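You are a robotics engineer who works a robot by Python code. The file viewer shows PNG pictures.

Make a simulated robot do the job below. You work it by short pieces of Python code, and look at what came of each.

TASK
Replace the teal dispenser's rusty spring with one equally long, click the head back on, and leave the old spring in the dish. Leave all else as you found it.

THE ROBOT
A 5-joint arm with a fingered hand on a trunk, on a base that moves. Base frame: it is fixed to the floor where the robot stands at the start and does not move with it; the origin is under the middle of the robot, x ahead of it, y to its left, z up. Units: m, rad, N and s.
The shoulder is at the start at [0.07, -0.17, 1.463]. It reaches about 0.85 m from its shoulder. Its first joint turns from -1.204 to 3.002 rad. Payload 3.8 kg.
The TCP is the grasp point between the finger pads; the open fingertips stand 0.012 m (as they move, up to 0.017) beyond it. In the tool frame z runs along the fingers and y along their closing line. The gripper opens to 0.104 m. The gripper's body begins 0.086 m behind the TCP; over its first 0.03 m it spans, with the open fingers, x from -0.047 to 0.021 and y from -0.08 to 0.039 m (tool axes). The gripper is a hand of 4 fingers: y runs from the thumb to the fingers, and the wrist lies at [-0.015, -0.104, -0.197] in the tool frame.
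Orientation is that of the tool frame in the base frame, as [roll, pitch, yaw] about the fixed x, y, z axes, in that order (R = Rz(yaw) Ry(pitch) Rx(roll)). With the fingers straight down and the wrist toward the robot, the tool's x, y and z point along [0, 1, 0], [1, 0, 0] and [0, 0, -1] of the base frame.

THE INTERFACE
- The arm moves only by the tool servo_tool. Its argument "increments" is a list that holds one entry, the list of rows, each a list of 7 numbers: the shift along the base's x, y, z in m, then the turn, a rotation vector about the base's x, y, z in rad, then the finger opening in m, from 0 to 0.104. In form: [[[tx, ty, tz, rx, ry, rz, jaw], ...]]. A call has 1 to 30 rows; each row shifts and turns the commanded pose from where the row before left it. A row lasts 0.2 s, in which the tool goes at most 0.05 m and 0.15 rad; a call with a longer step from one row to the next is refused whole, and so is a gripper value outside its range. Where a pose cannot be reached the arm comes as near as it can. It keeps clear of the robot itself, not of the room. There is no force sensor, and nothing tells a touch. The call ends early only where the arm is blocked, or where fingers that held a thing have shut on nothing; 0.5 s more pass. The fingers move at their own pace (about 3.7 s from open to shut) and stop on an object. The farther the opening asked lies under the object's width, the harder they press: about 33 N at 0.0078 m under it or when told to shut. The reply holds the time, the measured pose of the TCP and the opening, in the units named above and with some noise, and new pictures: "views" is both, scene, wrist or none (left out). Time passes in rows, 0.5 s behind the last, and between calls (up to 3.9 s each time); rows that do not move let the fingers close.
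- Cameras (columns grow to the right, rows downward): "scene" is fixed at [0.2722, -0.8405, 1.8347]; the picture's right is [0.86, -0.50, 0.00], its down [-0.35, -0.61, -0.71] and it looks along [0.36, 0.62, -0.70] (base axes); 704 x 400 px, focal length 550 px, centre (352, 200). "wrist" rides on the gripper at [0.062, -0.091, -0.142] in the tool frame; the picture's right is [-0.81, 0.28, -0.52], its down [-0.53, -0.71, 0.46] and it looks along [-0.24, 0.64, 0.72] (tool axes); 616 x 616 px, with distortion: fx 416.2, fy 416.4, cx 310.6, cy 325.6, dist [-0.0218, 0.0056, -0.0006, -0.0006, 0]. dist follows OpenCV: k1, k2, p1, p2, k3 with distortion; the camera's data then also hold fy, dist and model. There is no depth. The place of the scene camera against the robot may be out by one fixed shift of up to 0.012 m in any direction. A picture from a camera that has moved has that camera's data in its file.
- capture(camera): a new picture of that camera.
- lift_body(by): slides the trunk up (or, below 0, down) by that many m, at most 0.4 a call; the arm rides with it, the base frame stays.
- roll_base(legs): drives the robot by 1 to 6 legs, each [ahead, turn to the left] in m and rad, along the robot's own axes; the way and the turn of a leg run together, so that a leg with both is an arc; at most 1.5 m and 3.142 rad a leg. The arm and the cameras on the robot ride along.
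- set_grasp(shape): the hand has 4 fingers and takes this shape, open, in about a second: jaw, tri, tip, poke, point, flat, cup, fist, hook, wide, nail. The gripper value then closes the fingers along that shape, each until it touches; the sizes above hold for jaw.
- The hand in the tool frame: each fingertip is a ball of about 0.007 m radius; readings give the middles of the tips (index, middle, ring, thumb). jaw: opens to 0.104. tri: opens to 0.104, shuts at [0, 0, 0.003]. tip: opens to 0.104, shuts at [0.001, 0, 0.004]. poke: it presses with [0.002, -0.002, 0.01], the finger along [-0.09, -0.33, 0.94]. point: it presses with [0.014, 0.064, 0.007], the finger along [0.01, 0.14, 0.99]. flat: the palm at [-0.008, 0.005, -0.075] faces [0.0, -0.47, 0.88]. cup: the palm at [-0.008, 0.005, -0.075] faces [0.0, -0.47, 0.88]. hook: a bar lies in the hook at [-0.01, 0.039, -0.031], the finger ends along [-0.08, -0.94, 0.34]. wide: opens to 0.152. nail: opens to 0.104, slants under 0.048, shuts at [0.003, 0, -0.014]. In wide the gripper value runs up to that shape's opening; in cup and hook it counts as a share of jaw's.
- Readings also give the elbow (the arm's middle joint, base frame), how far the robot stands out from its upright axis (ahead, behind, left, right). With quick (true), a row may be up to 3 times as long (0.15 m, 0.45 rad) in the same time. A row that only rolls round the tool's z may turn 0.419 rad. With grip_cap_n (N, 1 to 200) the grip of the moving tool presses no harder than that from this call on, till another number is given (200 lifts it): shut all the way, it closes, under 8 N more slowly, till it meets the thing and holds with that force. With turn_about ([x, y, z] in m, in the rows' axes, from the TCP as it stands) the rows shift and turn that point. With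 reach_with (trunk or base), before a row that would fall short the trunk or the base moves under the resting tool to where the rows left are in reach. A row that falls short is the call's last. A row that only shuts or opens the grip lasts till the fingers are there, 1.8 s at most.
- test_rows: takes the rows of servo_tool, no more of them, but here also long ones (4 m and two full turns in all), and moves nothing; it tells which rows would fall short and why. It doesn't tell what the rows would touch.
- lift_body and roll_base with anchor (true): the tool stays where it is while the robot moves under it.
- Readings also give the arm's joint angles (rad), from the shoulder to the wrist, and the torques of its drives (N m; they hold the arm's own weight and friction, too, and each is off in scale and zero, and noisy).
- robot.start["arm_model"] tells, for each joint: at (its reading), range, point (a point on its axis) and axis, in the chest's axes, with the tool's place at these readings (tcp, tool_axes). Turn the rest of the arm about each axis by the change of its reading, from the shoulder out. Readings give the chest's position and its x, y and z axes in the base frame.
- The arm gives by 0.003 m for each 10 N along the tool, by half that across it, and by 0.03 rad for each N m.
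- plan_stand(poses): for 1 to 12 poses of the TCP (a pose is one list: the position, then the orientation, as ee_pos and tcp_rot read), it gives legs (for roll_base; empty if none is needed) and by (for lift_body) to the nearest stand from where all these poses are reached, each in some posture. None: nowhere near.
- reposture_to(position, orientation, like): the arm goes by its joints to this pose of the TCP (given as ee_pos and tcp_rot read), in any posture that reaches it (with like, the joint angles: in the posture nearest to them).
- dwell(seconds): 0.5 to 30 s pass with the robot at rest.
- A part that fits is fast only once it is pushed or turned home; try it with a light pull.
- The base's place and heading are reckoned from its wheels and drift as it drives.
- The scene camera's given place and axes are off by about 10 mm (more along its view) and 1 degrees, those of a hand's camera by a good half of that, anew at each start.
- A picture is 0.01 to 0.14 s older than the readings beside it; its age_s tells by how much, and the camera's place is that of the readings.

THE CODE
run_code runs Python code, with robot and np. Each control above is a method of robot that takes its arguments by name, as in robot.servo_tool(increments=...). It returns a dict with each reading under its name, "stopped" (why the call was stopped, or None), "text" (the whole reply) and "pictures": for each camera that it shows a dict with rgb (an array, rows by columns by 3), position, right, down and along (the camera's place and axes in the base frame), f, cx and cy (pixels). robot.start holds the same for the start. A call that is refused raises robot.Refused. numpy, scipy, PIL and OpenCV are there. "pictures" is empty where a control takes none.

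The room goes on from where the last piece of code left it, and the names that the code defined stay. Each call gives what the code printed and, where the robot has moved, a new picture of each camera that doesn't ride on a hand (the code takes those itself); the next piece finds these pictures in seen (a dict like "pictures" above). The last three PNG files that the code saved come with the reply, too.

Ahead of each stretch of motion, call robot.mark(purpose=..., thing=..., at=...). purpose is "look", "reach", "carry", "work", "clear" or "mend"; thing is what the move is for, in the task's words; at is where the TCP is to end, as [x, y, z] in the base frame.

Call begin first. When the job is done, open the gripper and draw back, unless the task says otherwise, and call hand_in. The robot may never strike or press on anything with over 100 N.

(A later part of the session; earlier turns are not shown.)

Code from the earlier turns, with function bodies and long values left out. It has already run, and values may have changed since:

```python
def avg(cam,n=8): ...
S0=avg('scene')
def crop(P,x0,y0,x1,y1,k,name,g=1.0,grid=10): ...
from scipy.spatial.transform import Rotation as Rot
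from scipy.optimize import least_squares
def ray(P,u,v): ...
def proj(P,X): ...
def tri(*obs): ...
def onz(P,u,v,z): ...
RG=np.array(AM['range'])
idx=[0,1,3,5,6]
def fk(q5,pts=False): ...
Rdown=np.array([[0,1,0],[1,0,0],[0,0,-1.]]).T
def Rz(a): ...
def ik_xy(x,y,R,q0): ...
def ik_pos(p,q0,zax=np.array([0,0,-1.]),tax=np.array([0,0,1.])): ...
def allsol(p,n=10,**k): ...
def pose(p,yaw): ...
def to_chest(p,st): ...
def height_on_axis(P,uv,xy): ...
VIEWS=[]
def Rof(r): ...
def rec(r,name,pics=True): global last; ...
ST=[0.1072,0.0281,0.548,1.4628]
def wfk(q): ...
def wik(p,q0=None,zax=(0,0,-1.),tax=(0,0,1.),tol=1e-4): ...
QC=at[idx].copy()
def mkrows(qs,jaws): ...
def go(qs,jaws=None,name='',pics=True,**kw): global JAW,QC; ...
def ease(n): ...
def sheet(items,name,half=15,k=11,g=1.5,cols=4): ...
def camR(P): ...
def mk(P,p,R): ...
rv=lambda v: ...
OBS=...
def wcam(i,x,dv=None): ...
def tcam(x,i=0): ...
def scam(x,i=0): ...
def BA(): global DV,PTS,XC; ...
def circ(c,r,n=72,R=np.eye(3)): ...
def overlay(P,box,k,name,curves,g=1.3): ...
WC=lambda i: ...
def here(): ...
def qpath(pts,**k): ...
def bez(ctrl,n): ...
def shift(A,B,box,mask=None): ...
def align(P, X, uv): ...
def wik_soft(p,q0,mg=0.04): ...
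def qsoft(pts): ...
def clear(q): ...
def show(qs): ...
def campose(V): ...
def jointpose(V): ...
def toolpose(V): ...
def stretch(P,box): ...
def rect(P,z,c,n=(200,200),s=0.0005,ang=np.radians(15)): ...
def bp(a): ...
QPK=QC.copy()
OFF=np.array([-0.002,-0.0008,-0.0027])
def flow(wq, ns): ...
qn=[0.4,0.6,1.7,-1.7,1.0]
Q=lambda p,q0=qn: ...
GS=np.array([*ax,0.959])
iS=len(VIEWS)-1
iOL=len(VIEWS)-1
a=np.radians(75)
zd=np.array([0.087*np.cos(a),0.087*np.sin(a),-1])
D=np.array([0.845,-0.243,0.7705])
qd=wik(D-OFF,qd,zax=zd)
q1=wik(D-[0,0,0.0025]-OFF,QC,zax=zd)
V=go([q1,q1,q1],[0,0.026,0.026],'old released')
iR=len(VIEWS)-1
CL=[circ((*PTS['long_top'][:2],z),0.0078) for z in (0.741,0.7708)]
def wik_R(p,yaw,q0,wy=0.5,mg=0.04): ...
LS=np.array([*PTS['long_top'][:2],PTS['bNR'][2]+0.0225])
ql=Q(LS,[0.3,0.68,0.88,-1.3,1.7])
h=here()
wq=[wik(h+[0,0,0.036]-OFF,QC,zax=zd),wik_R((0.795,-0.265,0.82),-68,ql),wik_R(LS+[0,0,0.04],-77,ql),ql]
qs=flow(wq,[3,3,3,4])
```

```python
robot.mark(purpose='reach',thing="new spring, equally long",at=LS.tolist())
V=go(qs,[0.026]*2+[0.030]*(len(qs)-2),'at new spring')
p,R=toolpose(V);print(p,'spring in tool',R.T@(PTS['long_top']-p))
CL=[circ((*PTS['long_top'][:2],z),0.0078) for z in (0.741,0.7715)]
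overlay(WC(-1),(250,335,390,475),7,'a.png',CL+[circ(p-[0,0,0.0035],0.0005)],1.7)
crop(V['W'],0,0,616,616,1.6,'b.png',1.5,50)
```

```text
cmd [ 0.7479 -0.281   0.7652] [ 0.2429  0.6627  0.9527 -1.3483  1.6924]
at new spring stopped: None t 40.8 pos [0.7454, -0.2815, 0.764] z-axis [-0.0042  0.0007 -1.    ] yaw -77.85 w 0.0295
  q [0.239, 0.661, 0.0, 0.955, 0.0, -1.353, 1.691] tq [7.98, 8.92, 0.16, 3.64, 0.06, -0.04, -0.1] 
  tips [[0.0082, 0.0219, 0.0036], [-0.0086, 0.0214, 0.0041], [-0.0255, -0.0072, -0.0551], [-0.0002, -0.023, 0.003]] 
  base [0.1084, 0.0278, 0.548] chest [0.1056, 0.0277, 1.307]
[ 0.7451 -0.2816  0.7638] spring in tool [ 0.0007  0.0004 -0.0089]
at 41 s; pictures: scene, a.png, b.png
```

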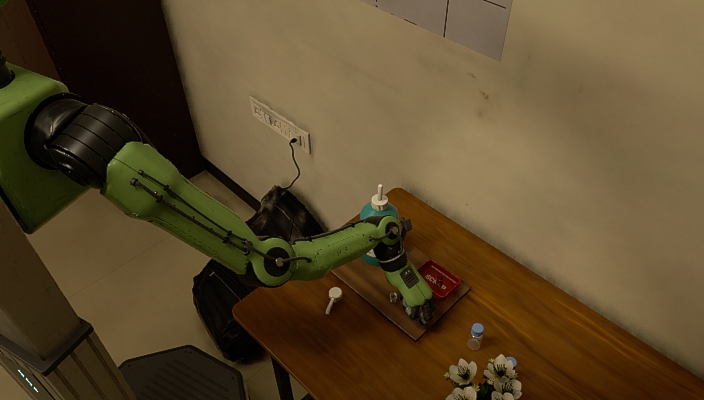

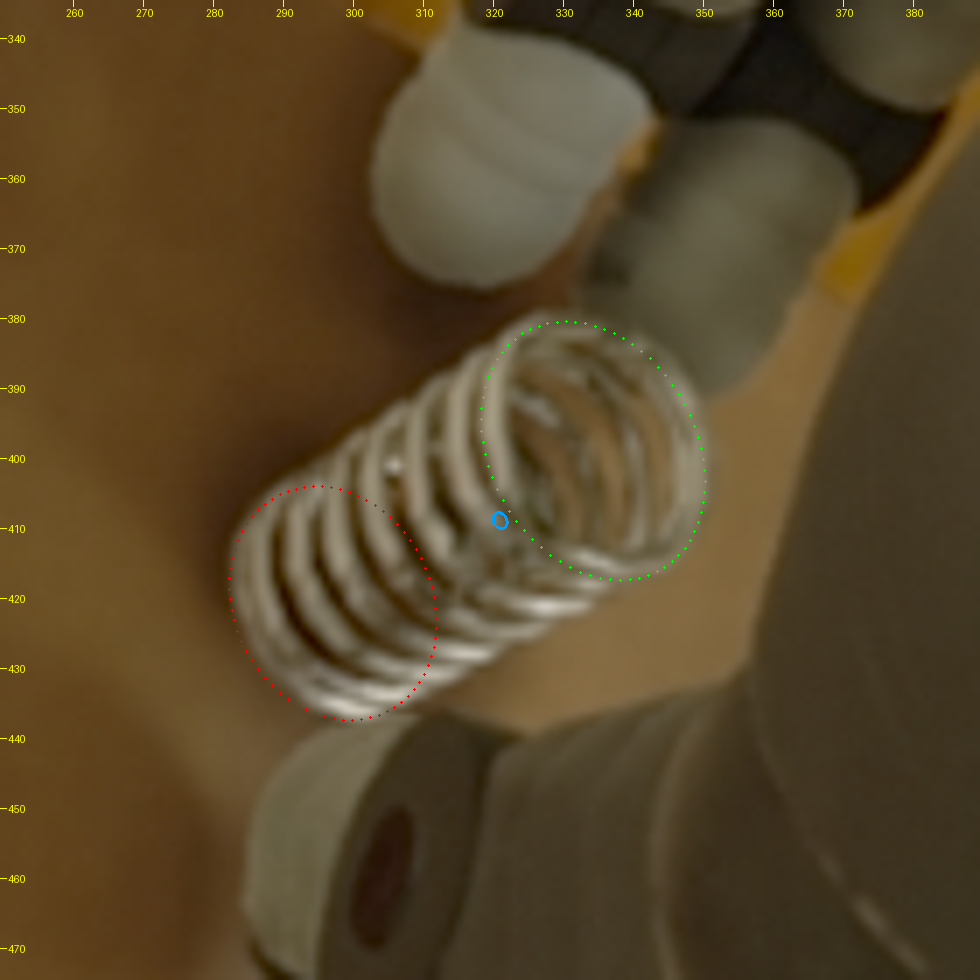

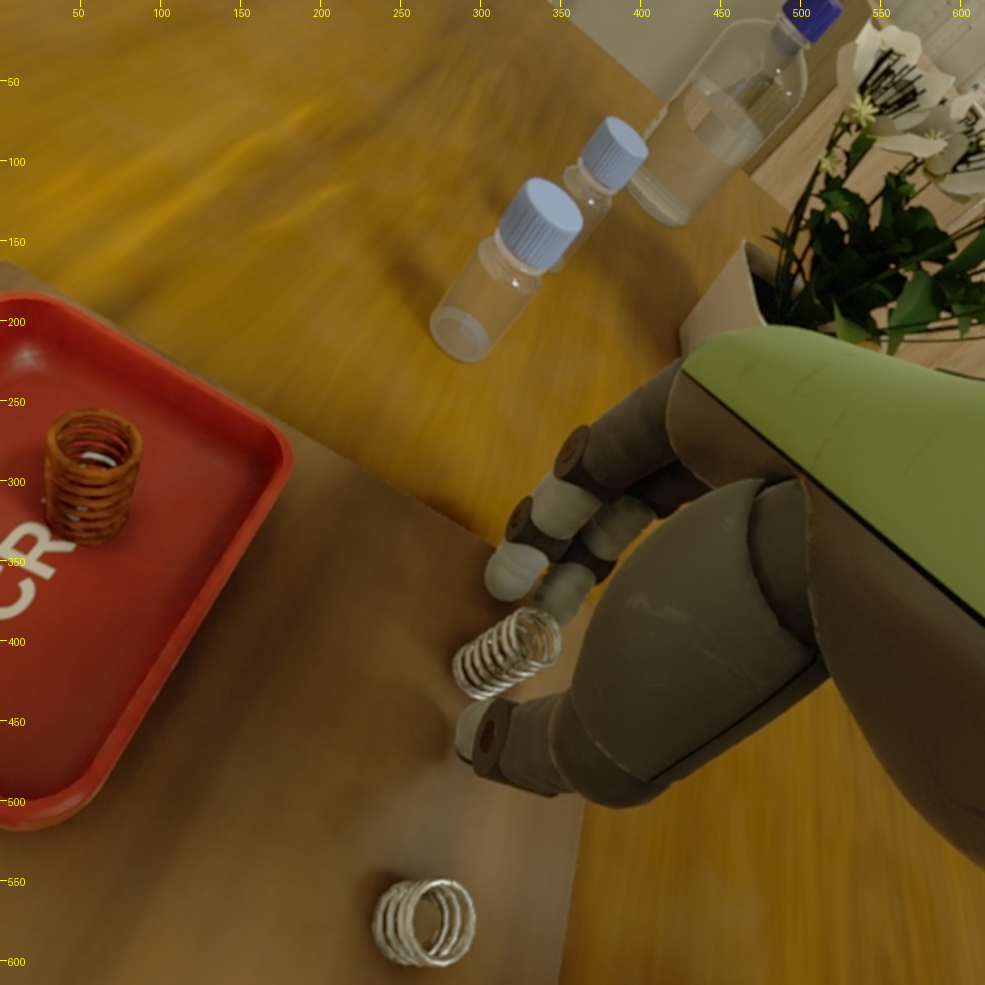

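```python
R=wfk(QC)[1];LS2=LS+0.0011*R[:,0]+0.0002*R[:,1]
q1=Q(LS2,QC)
V=go([q1,q1,q1],[0.026,0.0,0.0],'new gripped',grip_cap_n=6)
print(toolpose(V)[0])
TC=lambda i:tcam(XC,i%len(VIEWS))
CT=[circ((0,0.0003,z),0.0078) for z in (0.0228,-0.0077)]
overlay(TC(-1),(270,355,370,455),9,'a.png',CT,1.7)
overlay(TC(iOL),(270,355,370,455),9,'b.png',CT,1.7)
```

```text
cmd [ 0.7491 -0.281   0.7652] [ 0.2422  0.6634  0.9527 -1.3404  1.6827]
new gripped stopped: None t 43.1 pos [0.7463, -0.2813, 0.7634] z-axis [-0.0048 -0.0015 -1.    ] yaw -77.39 w 0.0092
  q [0.243, 0.663, 0.0, 0.949, 0.0, -1.344, 1.682] tq [8.08, 8.99, 0.14, 3.76, 0.07, -0.24, -0.05] 
  tips [[0.0088, 0.0078, 0.0044], [-0.0072, 0.0118, 0.0031], [-0.0251, -0.0059, -0.0611], [-0.0003, -0.0137, 0.0031]] 
  base [0.1084, 0.0278, 0.548] chest [0.1055, 0.0278, 1.307]
[ 0.7468 -0.282   0.7639]
at 43 s; pictures: scene, a.png, b.png
```

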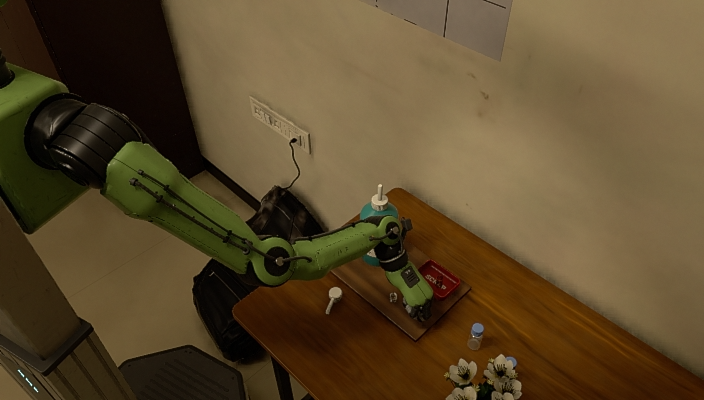

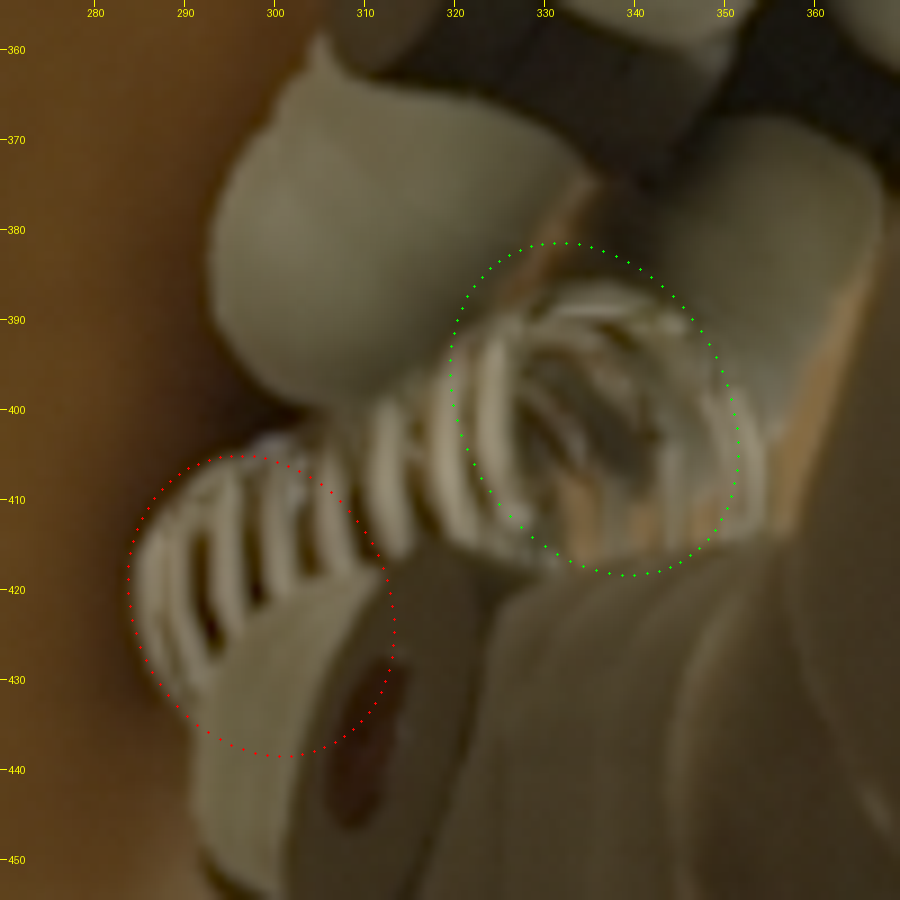

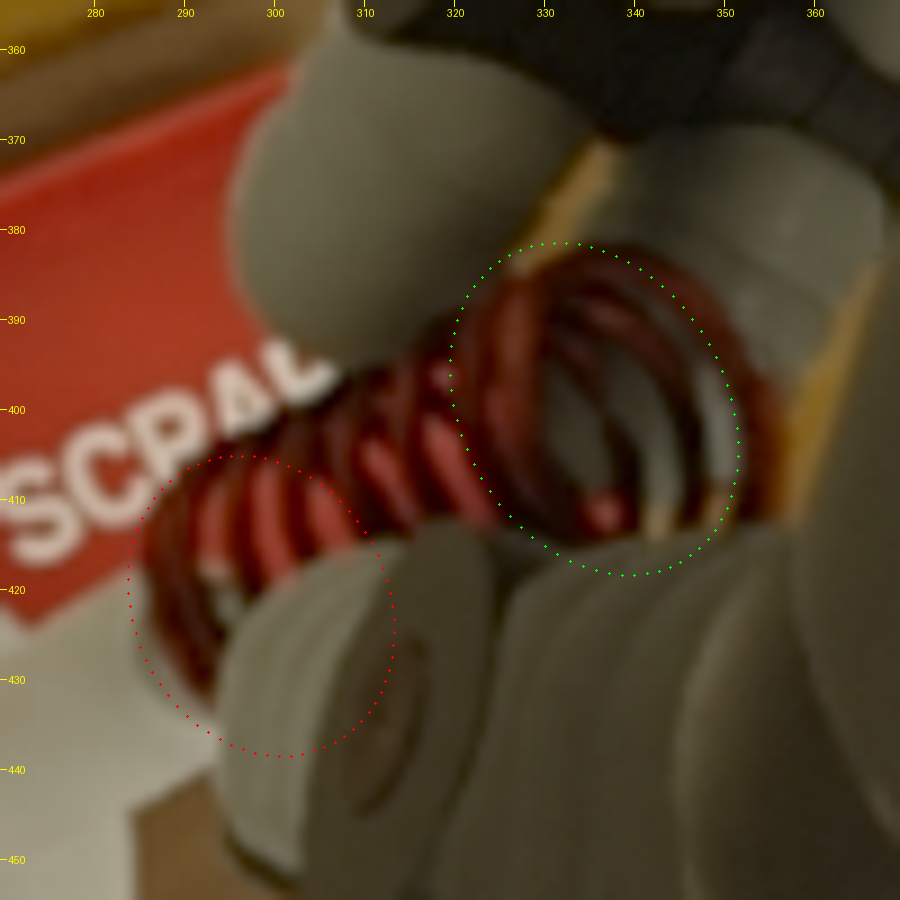

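```python
iNG=len(VIEWS)-1
HV=np.array([0.7727,-0.0777,1.013])
wq=[wik_R(LS2+[0,0,0.03],-76,QC),wik_R((0.77,-0.235,0.89),-68,QC),wik_R((0.785,-0.145,1.0),-52,qn),Q(HV+[0.002,-0.012,0.009]),Q(HV)]
qs=flow(wq,[3,4,4,3,3]);show(qs)
assert min(clear(q)[0] for q in qs[:11])>0.025
robot.mark(purpose='carry',thing="new spring, equally long",at=GS.tolist())
V=go(qs,0.0,'new over stem')
print(toolpose(V)[0],'bottle',shift(VIEWS[iOL]['S'],V['S'],(354,212,402,270)),'collar',shift(VIEWS[iOL]['W'],V['W'],(195,410,265,495)))
overlay(TC(-1),(260,365,370,465),9,'a.png',CT,1.5)
crop(V['S'],358,160,402,205,20,'b.png',1.4)
```

```text
[ 0.7461 -0.283   0.7668] tilt 0.5 yaw -77 [ 0.23  0.67  0.97 -1.36  1.68] (0.039, 10) step 0.005 0.009
[ 0.7452 -0.2842  0.7779] tilt 1.5 yaw -77 [ 0.22  0.68  1.03 -1.41  1.68] (0.041, 10) step 0.011 0.017
[ 0.7471 -0.2818  0.7925] tilt 2.2 yaw -77 [ 0.21  0.69  1.08 -1.46  1.68] (0.044, 10) step 0.015 0.014
[ 0.7527 -0.2749  0.8121] tilt 2.7 yaw -77 [ 0.22  0.71  1.14 -1.52  1.67] (0.049, 10) step 0.022 0.013
[ 0.7595 -0.2645  0.8375] tilt 3.1 yaw -75 [ 0.23  0.72  1.22 -1.59  1.64] (0.051, 9) step 0.028 0.024
[ 0.7656 -0.2511  0.8647] tilt 3.5 yaw -73 [ 0.25  0.73  1.29 -1.66  1.59] (0.042, 10) step 0.031 0.034
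[ 0.77  -0.235  0.89 ] tilt 3.4 yaw -71 [ 0.27  0.73  1.36 -1.73  1.54] (0.044, 10) step 0.030 0.042
[ 0.7753 -0.2136  0.9172] tilt 2.9 yaw -68 [ 0.31  0.73  1.43 -1.79  1.47] (0.059, 2) step 0.035 0.058
[ 0.7811 -0.1885  0.949 ] tilt 2.1 yaw -63 [ 0.36  0.72  1.51 -1.85  1.39] (0.052, 4) step 0.041 0.077
[ 0.7846 -0.1645  0.979 ] tilt 1.5 yaw -59 [ 0.41  0.71  1.58 -1.91  1.3 ] (0.044, 2) step 0.039 0.086
[ 0.785 -0.145  1.   ] tilt 1.2 yaw -54 [ 0.44  0.7   1.63 -1.94  1.22] (0.032, 2) step 0.029 0.084
[ 0.7825 -0.1245  1.0119] tilt 0.9 yaw -49 [ 0.45  0.68  1.69 -1.95  1.15] (0.029, 2) step 0.024 0.087
[ 0.7782 -0.1029  1.0197] tilt 0.4 yaw -44 [ 0.46  0.65  1.74 -1.96  1.09] (0.021, 0) step 0.023 0.083
[ 0.7747 -0.0897  1.022 ] tilt 0.0 yaw -41 [ 0.47  0.63  1.76 -1.96  1.05] (0.019, 0) step 0.014 0.052
[ 0.7733 -0.0839  1.0192] tilt 0.2 yaw -39 [ 0.46  0.61  1.77 -1.95  1.03] (0.016, 0) step 0.007 0.029
[ 0.7728 -0.0795  1.0151] tilt 0.1 yaw -38 [ 0.45  0.61  1.77 -1.94  1.02] (0.012, 0) step 0.006 0.026
[ 0.7727 -0.0777  1.013 ] tilt 0.0 yaw -37 [ 0.45  0.6   1.78 -1.93  1.01] (0.01, 0) step 0.003 0.012
cmd [ 0.7747 -0.0769  1.0157] [ 0.4485  0.6028  1.776  -1.9259  1.0145]
new over stem stopped: None t 47.1 pos [0.7727, -0.0771, 1.0137] z-axis [-0.0007 -0.0019 -1.    ] yaw -37.35 w 0.0085
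  q [0.443, 0.604, 0.0, 1.78, 0.0, -1.927, 1.018] tq [10.08, 5.77, 0.16, 4.28, 0.08, 0.35, 0.01] 
  tips [[0.0088, 0.0078, 0.0044], [-0.009, 0.0124, 0.0042], [-0.0251, -0.0054, -0.0635], [-0.0003, -0.0137, 0.0031]] 
  base [0.1084, 0.0278, 0.548] chest [0.1056, 0.0278, 1.307]
[ 0.7729 -0.0778  1.0143] bottle (array([-0.0076, -0.0255]), 0.999) collar (array([-4.2935,  2.165 ]), 0.996)
at 47 s; pictures: scene, a.png, b.png
```

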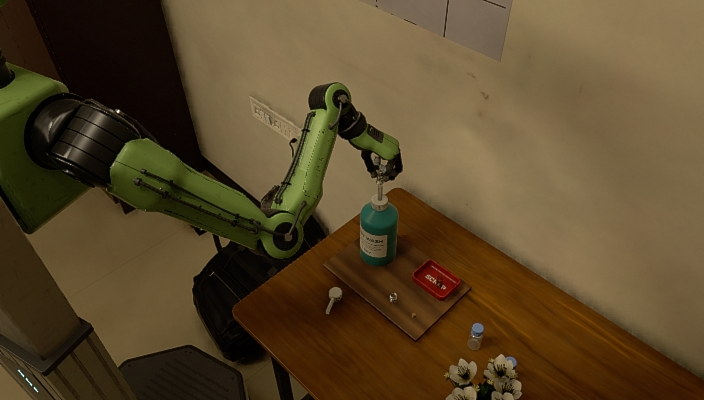

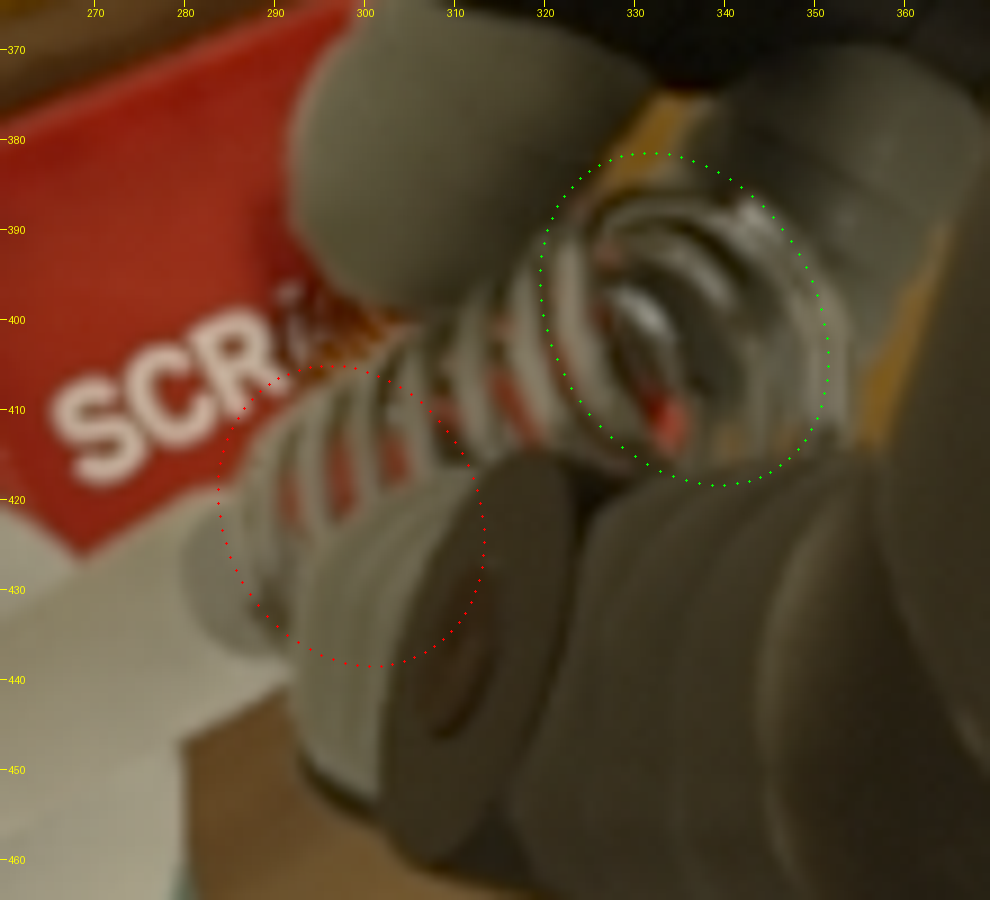

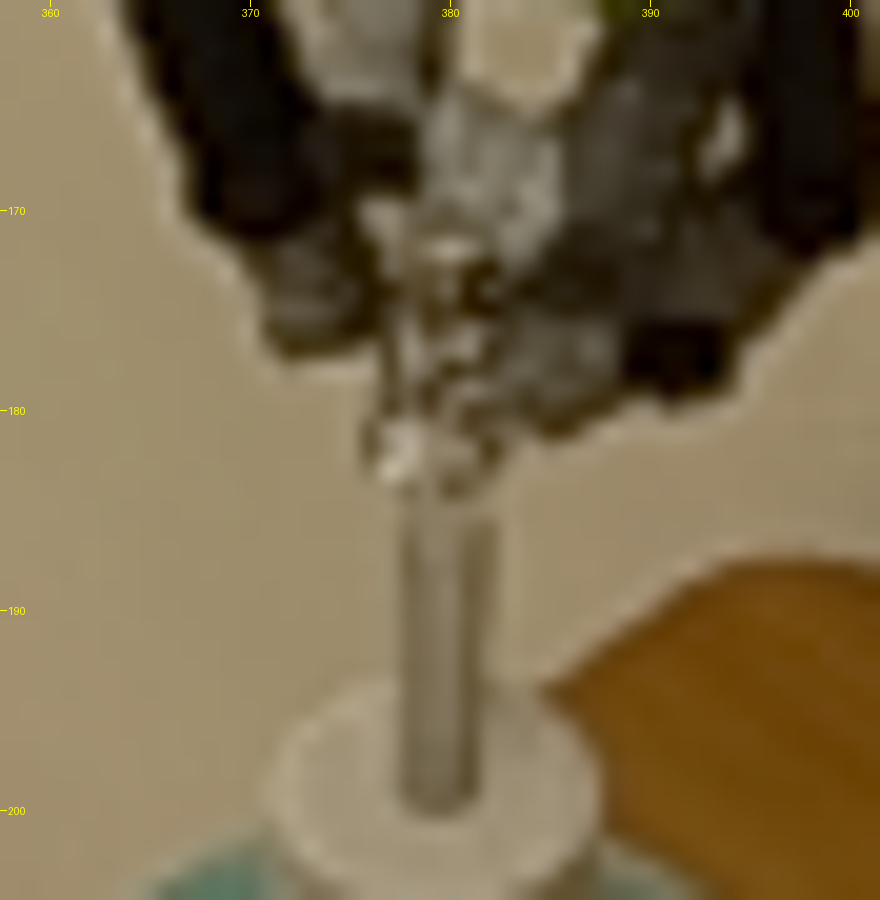

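```python
T=TC(-1)
def stem_in_tool(i,uv):
    p,R=toolpose(VIEWS[i]);return onz(TC(i),*uv,p[2]-0.9802)
print('new bottom',onz(T,299.8,422.8,0.0228),'top',onz(T,337.7,404,-0.0077),'stem',stem_in_tool(-1,(287.5,428.3)))
print('old bottom',onz(T,300.2,419.3,0.0220),'top',onz(T,339.8,400,-0.0085),'stem',stem_in_tool(iOL,(292,426)))
print('stem at grasp view',stem_in_tool(iS,(357.6,389)),onz(TC(iS),298.5,423.3,0.0233))
print('board',shift(S0,V['S'],(400,322,440,348)),shift(S0,V['S'],(315,252,345,280)),'short',shift(S0,V['S'],(384,286,402,306)))
for i in range(len(VIEWS)): print(i,VIEWS[i]['name'],toolpose(VIEWS[i])[0],toolpose(VIEWS[i])[1][:,2])
box=(272,378,362,446)
b=onz(T,299.8,422.8,0.0228);t_=onz(T,337.7,404,-0.0077);s_=stem_in_tool(-1,(287.5,428.3))
overlay(stretch(T,box),box,12,'a.png',[circ(b,0.0078),circ(t_,0.0078),circ(s_,0.0043)],1.0)
crop(V['S'],380,255,480,345,8,'b.png',1.3)
```

```text
new bottom [-0.0007  0.      0.0228] top [-0.0013 -0.001  -0.0077] stem [-0.0001  0.0005  0.0341]
old bottom [0.     0.0012 0.022 ] top [-0.0014  0.0006 -0.0085] stem [-0.0012  0.0017  0.0323]
stem at grasp view [-0.001   0.0005 -0.0211] [-0.0003 -0.0003  0.0233]
board (array([-0.0028, -0.0842]), 0.99) (array([-0.2246, -0.3301]), 0.799) short (array([ 0.0322, -0.064 ]), 0.93)
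0 start [ 0.4018 -0.2965  1.1141] [-0.0007  0.0006 -1.    ]
1 rolled [ 0.6033 -0.0159  1.1143] [-0.0019  0.0005 -1.    ]
2 over head [ 0.783  -0.0799  1.1909] [-0.0023  0.0001 -1.    ]
3 trunk down [ 0.783  -0.08    1.0372] [-0.0013  0.0004 -1.    ]
4 at head [ 0.7721 -0.0784  0.9916] [-0.0036 -0.0009 -1.    ]
5 head gripped [ 0.773  -0.0785  0.9925] [-0.0011 -0.001  -1.    ]
6 pull 11 [ 0.7744 -0.0784  1.0024] [-0.0008  0.001  -1.    ]
7 head up [ 0.7736 -0.0784  1.0299] [ 0.0033  0.0004 -1.    ]
8 over park [ 0.6159 -0.1397  0.7766] [-0.0015  0.0039 -1.    ]
9 head set [ 0.615  -0.1405  0.7526] [-0.0028  0.0051 -1.    ]
10 head set2 [ 0.615  -0.1408  0.7522] [-0.0014  0.0023 -1.    ]
11 head released [ 0.615  -0.1407  0.7523] [-0.0002  0.0026 -1.    ]
12 at old spring [ 0.7726 -0.0767  0.9591] [-0.0023  0.0008 -1.    ]
13 old gripped [ 0.7715 -0.0767  0.9585] [-0.0031  0.0005 -1.    ]
14 old lifted [ 0.7726 -0.076   1.0125] [ 0.0002  0.0034 -1.    ]
15 in dish [ 0.8447 -0.2423  0.7716] [ 0.023   0.0827 -0.9963]
16 old released [ 0.8452 -0.243   0.7692] [ 0.0225  0.083  -0.9963]
17 at new spring [ 0.7451 -0.2816  0.7638] [-0.0057 -0.0002 -1.    ]
18 new gripped [ 0.7468 -0.282   0.7639] [-0.0052 -0.0009 -1.    ]
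19 new over stem [ 0.7729 -0.0778  1.0143] [-0.0012 -0.0009 -1.    ]
at 47 s; pictures: a.png, b.png
```

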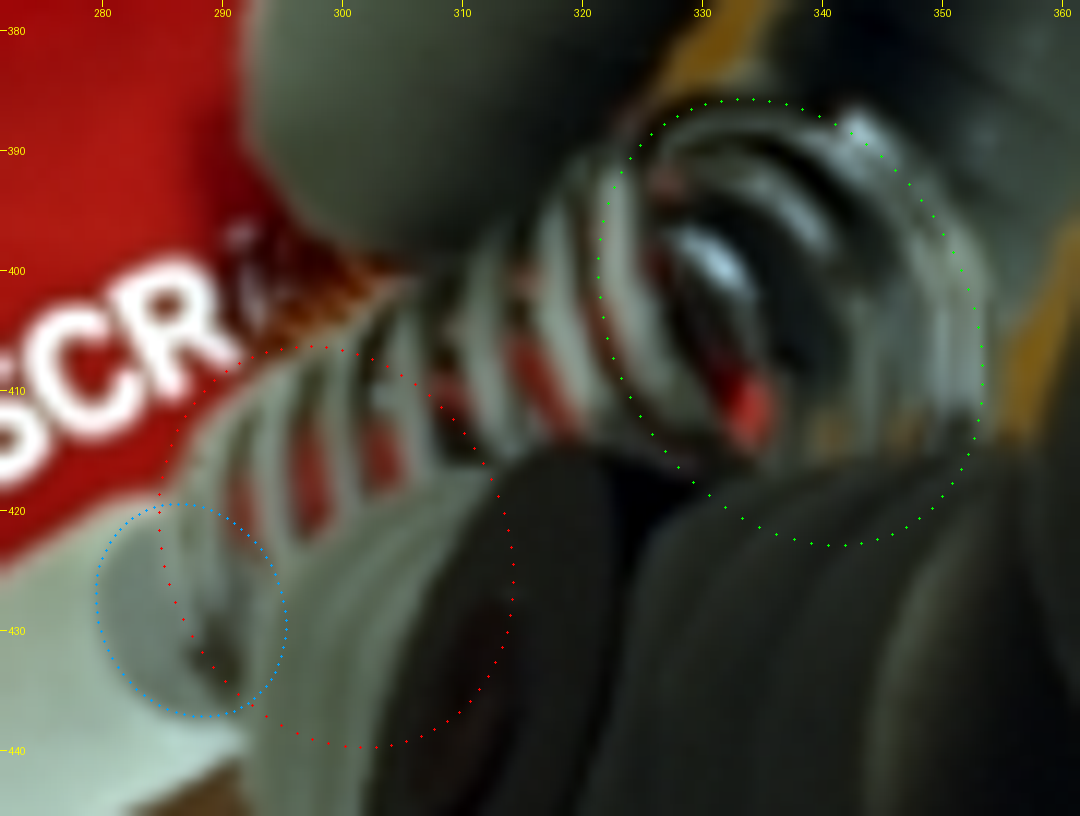

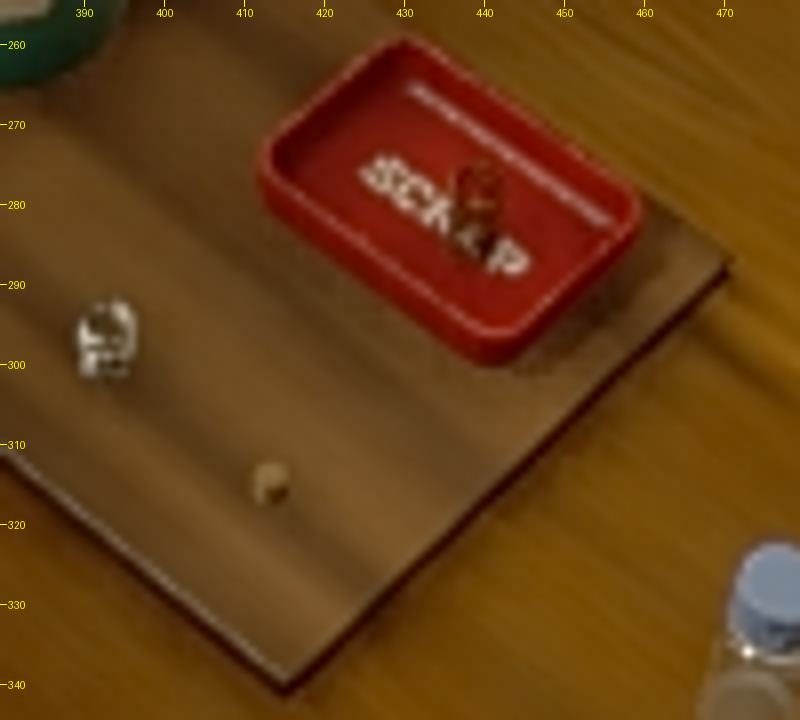

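```python
iNH=len(VIEWS)-1
R=wfk(QC)[1];H2=HV+0.0004*R[:,0]+0.0007*R[:,1]
V=go(qpath([H2-[0,0,d] for d in (0.003,0.007,0.010,0.013,0.016,0.019)]),0.0,'new entering')
print(toolpose(V)[0],'bottle',shift(VIEWS[iOL]['S'],V['S'],(354,212,402,270)),'spring in hand',shift(VIEWS[iNH]['W'],V['W'],(312,384,356,416)))
overlay(TC(-1),(260,365,370,465),9,'a.png',[circ(b,0.0078),circ(t_,0.0078)],1.5)
crop(V['S'],358,160,402,205,20,'b.png',1.4)
```

```text
cmd [ 0.7755 -0.077   0.9967] [ 0.4134  0.5955  1.7561 -1.8695  1.0233]
new entering stopped: None t 48.6 pos [0.7731, -0.0777, 0.9927] z-axis [-0.0025 -0.0007 -1.    ] yaw -36.43 w 0.0083
  q [0.407, 0.595, 0.0, 1.758, 0.0, -1.866, 1.026] tq [10.27, 6.25, 0.18, 4.22, 0.06, 0.51, -0.04] 
  tips [[0.0088, 0.0078, 0.0044], [-0.009, 0.0114, 0.0047], [-0.0251, -0.0054, -0.0635], [0.0001, -0.0153, 0.002]] 
  base [0.1084, 0.0278, 0.548] chest [0.1056, 0.0278, 1.3069]
[ 0.774  -0.0772  0.9941] bottle (array([0.0012, 0.018 ]), 0.999) spring in hand (array([0.2635, 1.6758]), 0.843)
at 49 s; pictures: scene, a.png, b.png
```

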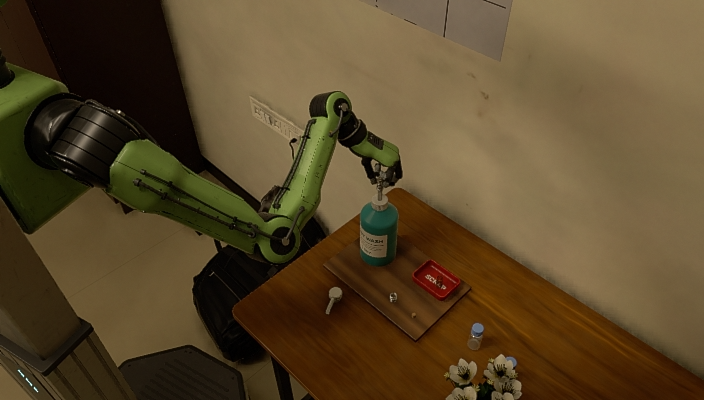

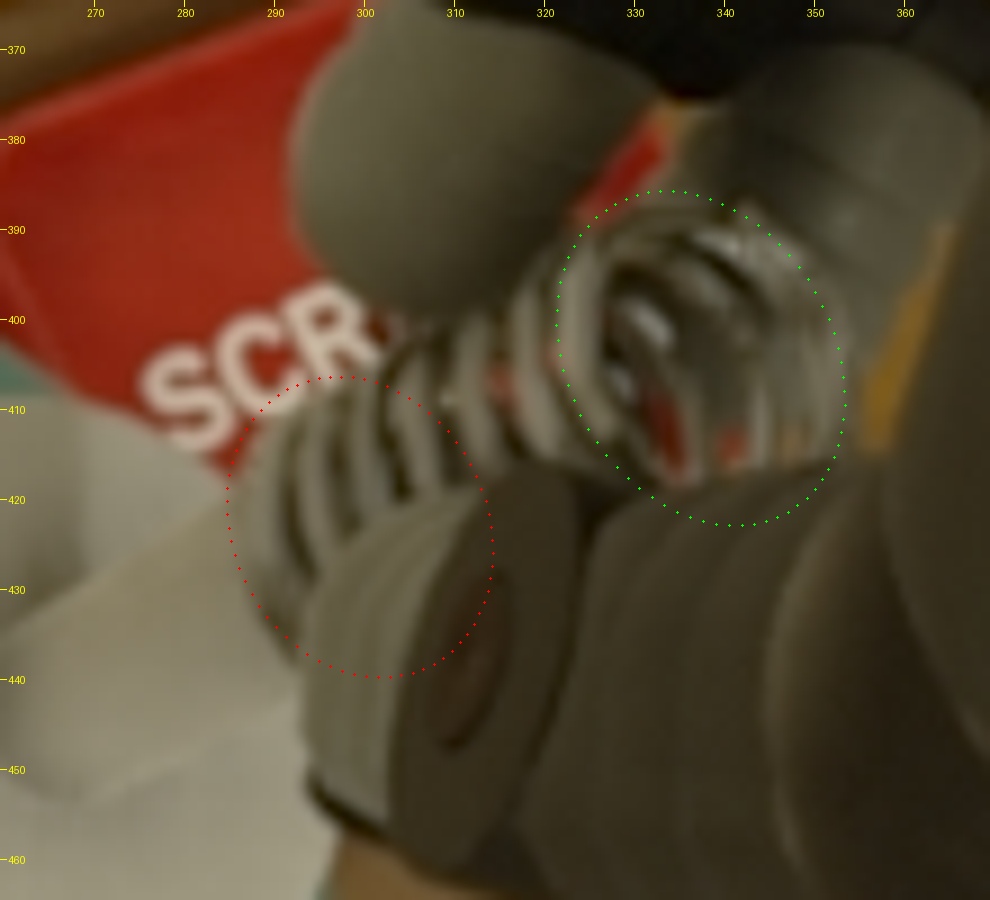

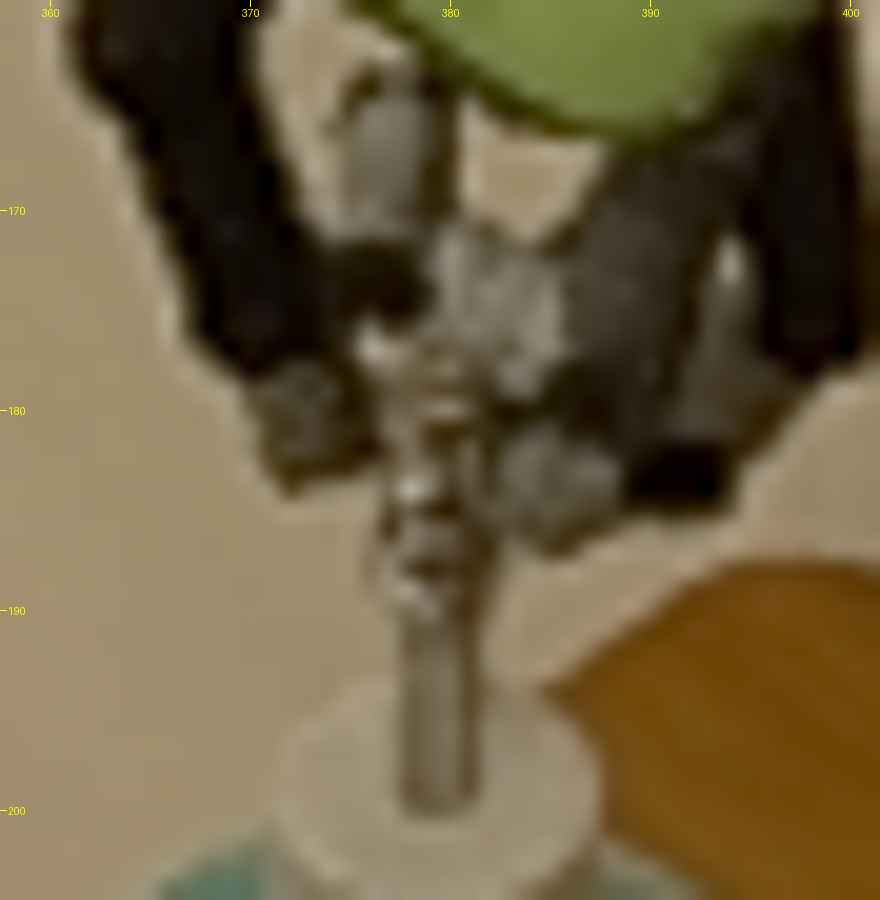

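```python
H3=H2+0.0003*R[:,1]
z0=here()[2];z1=0.9597
V=go(qpath([(H3[0],H3[1],z0+(z1-z0)*s) for s in ease(8)]),0.0,'new seated')
s1=shift(VIEWS[iOL]['S'],V['S'],(354,212,402,270));print(toolpose(V)[0],'bottle',s1)
overlay(TC(-1),(250,345,380,475),7,'a.png',[circ(b,0.0078),circ(t_,0.0078)],1.5)
assert last['stopped'] is None and np.abs(s1[0]).max()<0.5
robot.mark(purpose='clear',thing="new spring, equally long",at=HV.tolist())
V=go([QC]*2,0.028,'new released')
overlay(TC(-1),(250,345,380,475),7,'b.png',[],1.5)
crop(V['S'],358,168,402,213,20,'c.png',1.4)
```

```text
cmd [ 0.7757 -0.0772  0.9624] [ 0.3521  0.5816  1.7183 -1.7622  1.0296]
new seated stopped: None t 50.6 pos [0.7744, -0.0777, 0.9617] z-axis [-0.0006 -0.002  -1.    ] yaw -34.42 w 0.0075
  q [0.349, 0.583, 0.0, 1.717, 0.0, -1.761, 1.03] tq [9.62, 6.25, -0.01, 4.36, 0.04, 0.49, -0.01] 
  tips [[0.0088, 0.0085, 0.0039], [-0.009, 0.0106, 0.0027], [-0.0251, -0.0054, -0.0635], [0.0001, -0.0153, 0.002]] 
  base [0.1084, 0.0278, 0.548] chest [0.1055, 0.0279, 1.307]
[ 0.7744 -0.0782  0.9612] bottle (array([0.0148, 0.0688]), 0.993)
cmd [ 0.7757 -0.0772  0.9624] [ 0.3521  0.5816  1.7183 -1.7622  1.0296]
new released stopped: None t 52.0 pos [0.7745, -0.078, 0.9616] z-axis [-0.0006 -0.002  -1.    ] yaw -34.42 w 0.0294
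  q [0.349, 0.583, 0.0, 1.717, 0.0, -1.761, 1.03] tq [10.14, 6.53, 0.3, 4.22, 0.0, 0.43, -0.03] 
  tips [[0.009, 0.0216, 0.0041], [-0.0092, 0.0208, 0.003], [-0.0248, -0.0073, -0.055], [-0.0003, -0.0227, 0.0033]] 
  base [0.1084, 0.0278, 0.548] chest [0.1055, 0.0278, 1.307]
at 52 s; pictures: scene, a.png, b.png, c.png
```

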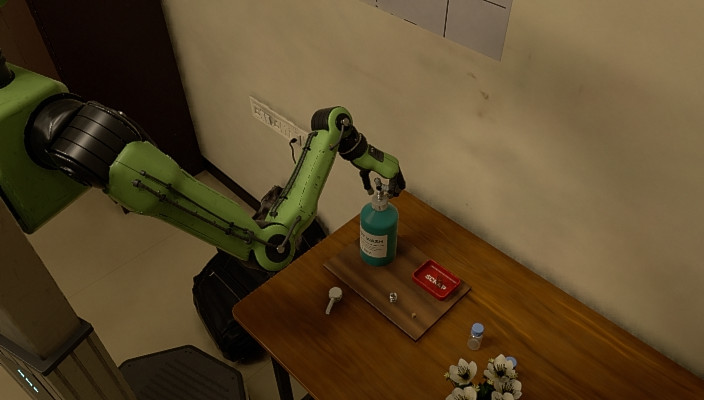

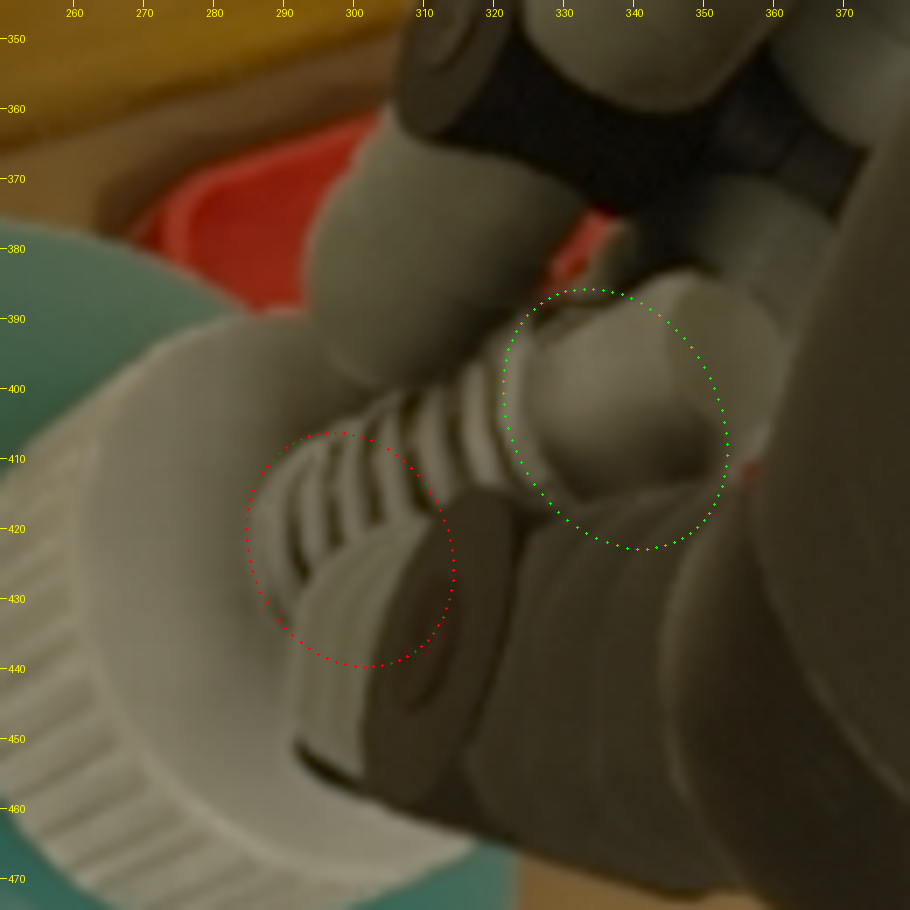

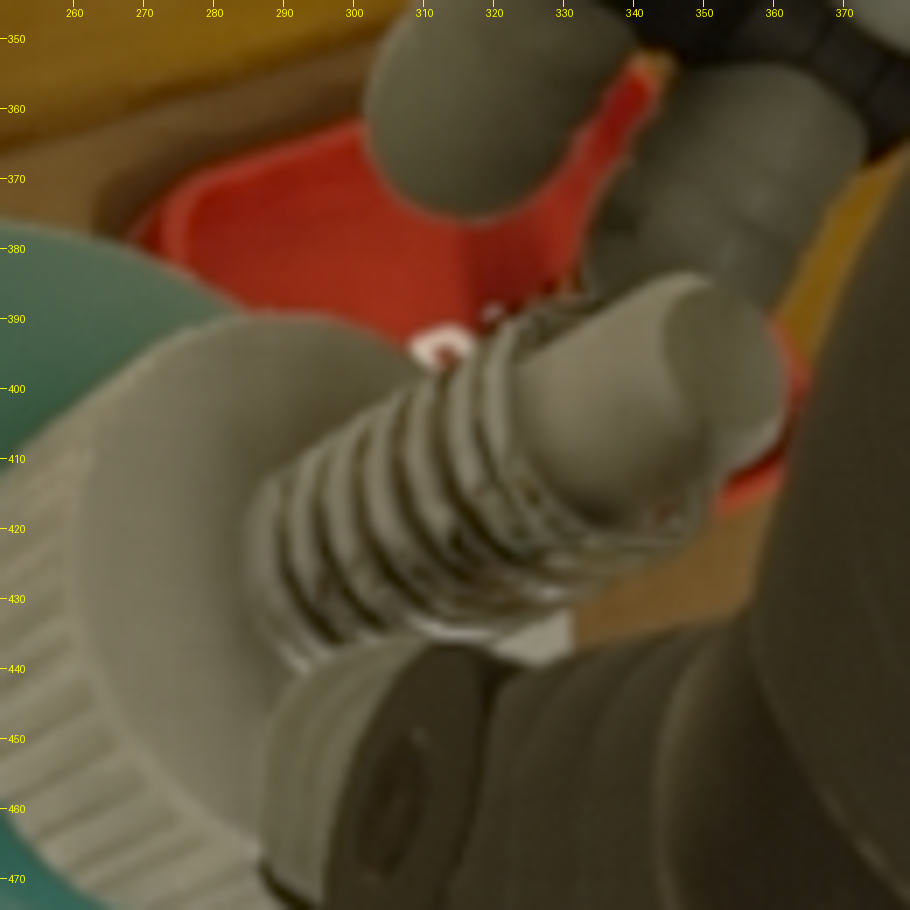

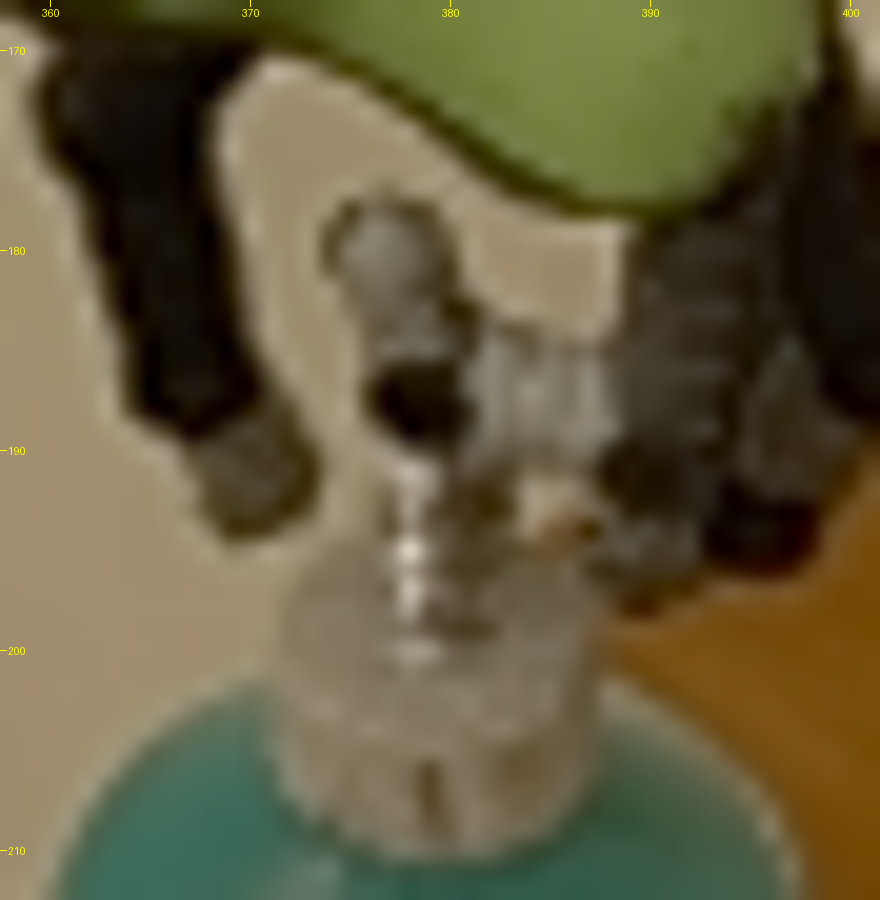

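```python
h=here();PKc=wfk(QPK)[0]+OFF
wq=[Q(h+[0,0,0.027]),Q(h+[-0.003,0,0.052]),wik_soft((0.715,-0.085,1.0),qn),Q((0.645,-0.105,0.90)),Q(PKc+[0,0,0.04],QPK),Q(PKc+[0,0,0.018],QPK),QPK]
qs=flow(wq,[3,2,3,4,4,2,3]);show(qs)
robot.mark(purpose='reach',thing="teal dispenser's head",at=PKc.tolist())
V=go(qs,[0.034,0.04]+[0.046]*(len(qs)-2),'at parked head')
print(toolpose(V)[0],'head vs release',shift(VIEWS[11]['W'],V['W'],(268,365,358,452)))
CH=[circ((0,-0.0008,z),r) for z,r in((-0.0005,0.0157),(0.0095,0.0157),(0.0235,0.011))]
overlay(TC(-1),(250,335,390,475),7,'a.png',CH,1.7);overlay(TC(7),(250,335,390,475),7,'b.png',CH,1.7)
```

```text
[ 0.7739 -0.078   0.9644] tilt 0.0 yaw -35 [ 0.36  0.58  1.72 -1.78  1.03] (-0.014, 0) step 0.005 0.005
[ 0.7741 -0.078   0.975 ] tilt 0.0 yaw -35 [ 0.38  0.59  1.73 -1.81  1.03] (-0.014, 0) step 0.011 0.012
[ 0.7737 -0.078   0.9867] tilt 0.0 yaw -36 [ 0.4   0.59  1.75 -1.85  1.03] (-0.014, 0) step 0.012 0.013
[ 0.7729 -0.0778  0.9999] tilt 0.1 yaw -37 [ 0.43  0.6   1.76 -1.89  1.02] (-0.003, 0) step 0.013 0.015
[ 0.7707 -0.078   1.0117] tilt 0.0 yaw -38 [ 0.44  0.6   1.78 -1.93  1.02] (0.008, 0) step 0.012 0.009
[ 0.7598 -0.079   1.0172] tilt 1.6 yaw -37 [ 0.41  0.62  1.86 -1.95  1.03] (0.014, 0) step 0.012 0.031
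[ 0.7378 -0.0807  1.0149] tilt 3.5 yaw -35 [ 0.32  0.64  1.97 -1.96  1.06] (0.021, 0) step 0.022 0.042
[ 0.715 -0.085  1.   ] tilt 3.8 yaw -35 [ 0.24  0.64  2.04 -1.97  1.1 ] (0.023, 1) step 0.028 0.018
[ 0.6967 -0.0906  0.9756] tilt 2.9 yaw -36 [ 0.16  0.64  2.06 -1.95  1.16] (0.034, 1) step 0.031 0.032
[ 0.6793 -0.0947  0.9499] tilt 1.8 yaw -38 [ 0.07  0.64  2.08 -1.92  1.24] (0.042, 3) step 0.031 0.038
[ 0.6621 -0.099   0.9243] tilt 0.9 yaw -39 [-0.01  0.63  2.09 -1.87  1.31] (0.043, 1) step 0.031 0.029
[ 0.645 -0.105  0.9  ] tilt 0.0 yaw -38 [-0.09  0.63  2.09 -1.81  1.34] (0.052, 1) step 0.030 0.021
[ 0.6316 -0.1143  0.8714] tilt 1.1 yaw -35 [-0.19  0.64  2.07 -1.69  1.33] (0.053, 3) step 0.033 0.066
[ 0.6222 -0.1258  0.8381] tilt 1.3 yaw -29 [-0.28  0.65  2.02 -1.51  1.31] (0.062, 3) step 0.036 0.097
[ 0.6154 -0.136   0.8091] tilt 0.9 yaw -23 [-0.36  0.66  1.96 -1.32  1.28] (0.069, 3) step 0.032 0.102
[ 0.6152 -0.1407  0.7921] tilt 0.0 yaw -19 [-0.4   0.67  1.91 -1.19  1.25] (0.07, 3) step 0.018 0.077
[ 0.6166 -0.1407  0.7809] tilt 0.3 yaw -16 [-0.4   0.66  1.87 -1.11  1.21] (0.067, 3) step 0.011 0.053
[ 0.6152 -0.1407  0.7701] tilt 0.0 yaw -14 [-0.4   0.64  1.84 -1.06  1.16] (0.066, 3) step 0.011 0.041
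[ 0.6151 -0.1408  0.7619] tilt 0.0 yaw -12 [-0.4   0.63  1.81 -1.01  1.13] (0.066, 3) step 0.008 0.028
[ 0.6152 -0.1408  0.755 ] tilt 0.0 yaw -11 [-0.4   0.62  1.78 -0.98  1.11] (0.065, 3) step 0.007 0.022
[ 0.6152 -0.1407  0.7521] tilt 0.0 yaw -10 [-0.4   0.62  1.77 -0.96  1.1 ] (0.065, 3) step 0.003 0.009
cmd [ 0.6172 -0.1399  0.7548] [-0.3989  0.6199  1.7711 -0.9619  1.097 ]
at parked head stopped: None t 56.7 pos [0.615, -0.1394, 0.753] z-axis [-0.0014  0.0013 -1.    ] yaw -10.13 w 0.0458
  q [-0.401, 0.618, 0.0, 1.772, 0.0, -0.958, 1.094] tq [1.35, 6.1, 0.19, 4.23, 0.04, 0.56, -0.08] 
  tips [[0.0095, 0.0302, 0.0043], [-0.0091, 0.03, 0.0048], [-0.025, -0.0071, -0.0554], [-0.0003, -0.0309, 0.0026]] 
  base [0.1084, 0.0278, 0.548] chest [0.1055, 0.0279, 1.307]
[ 0.6155 -0.1391  0.7533] head vs release (array([1.8866, 0.6898]), 0.993)
at 57 s; pictures: scene, a.png, b.png
```

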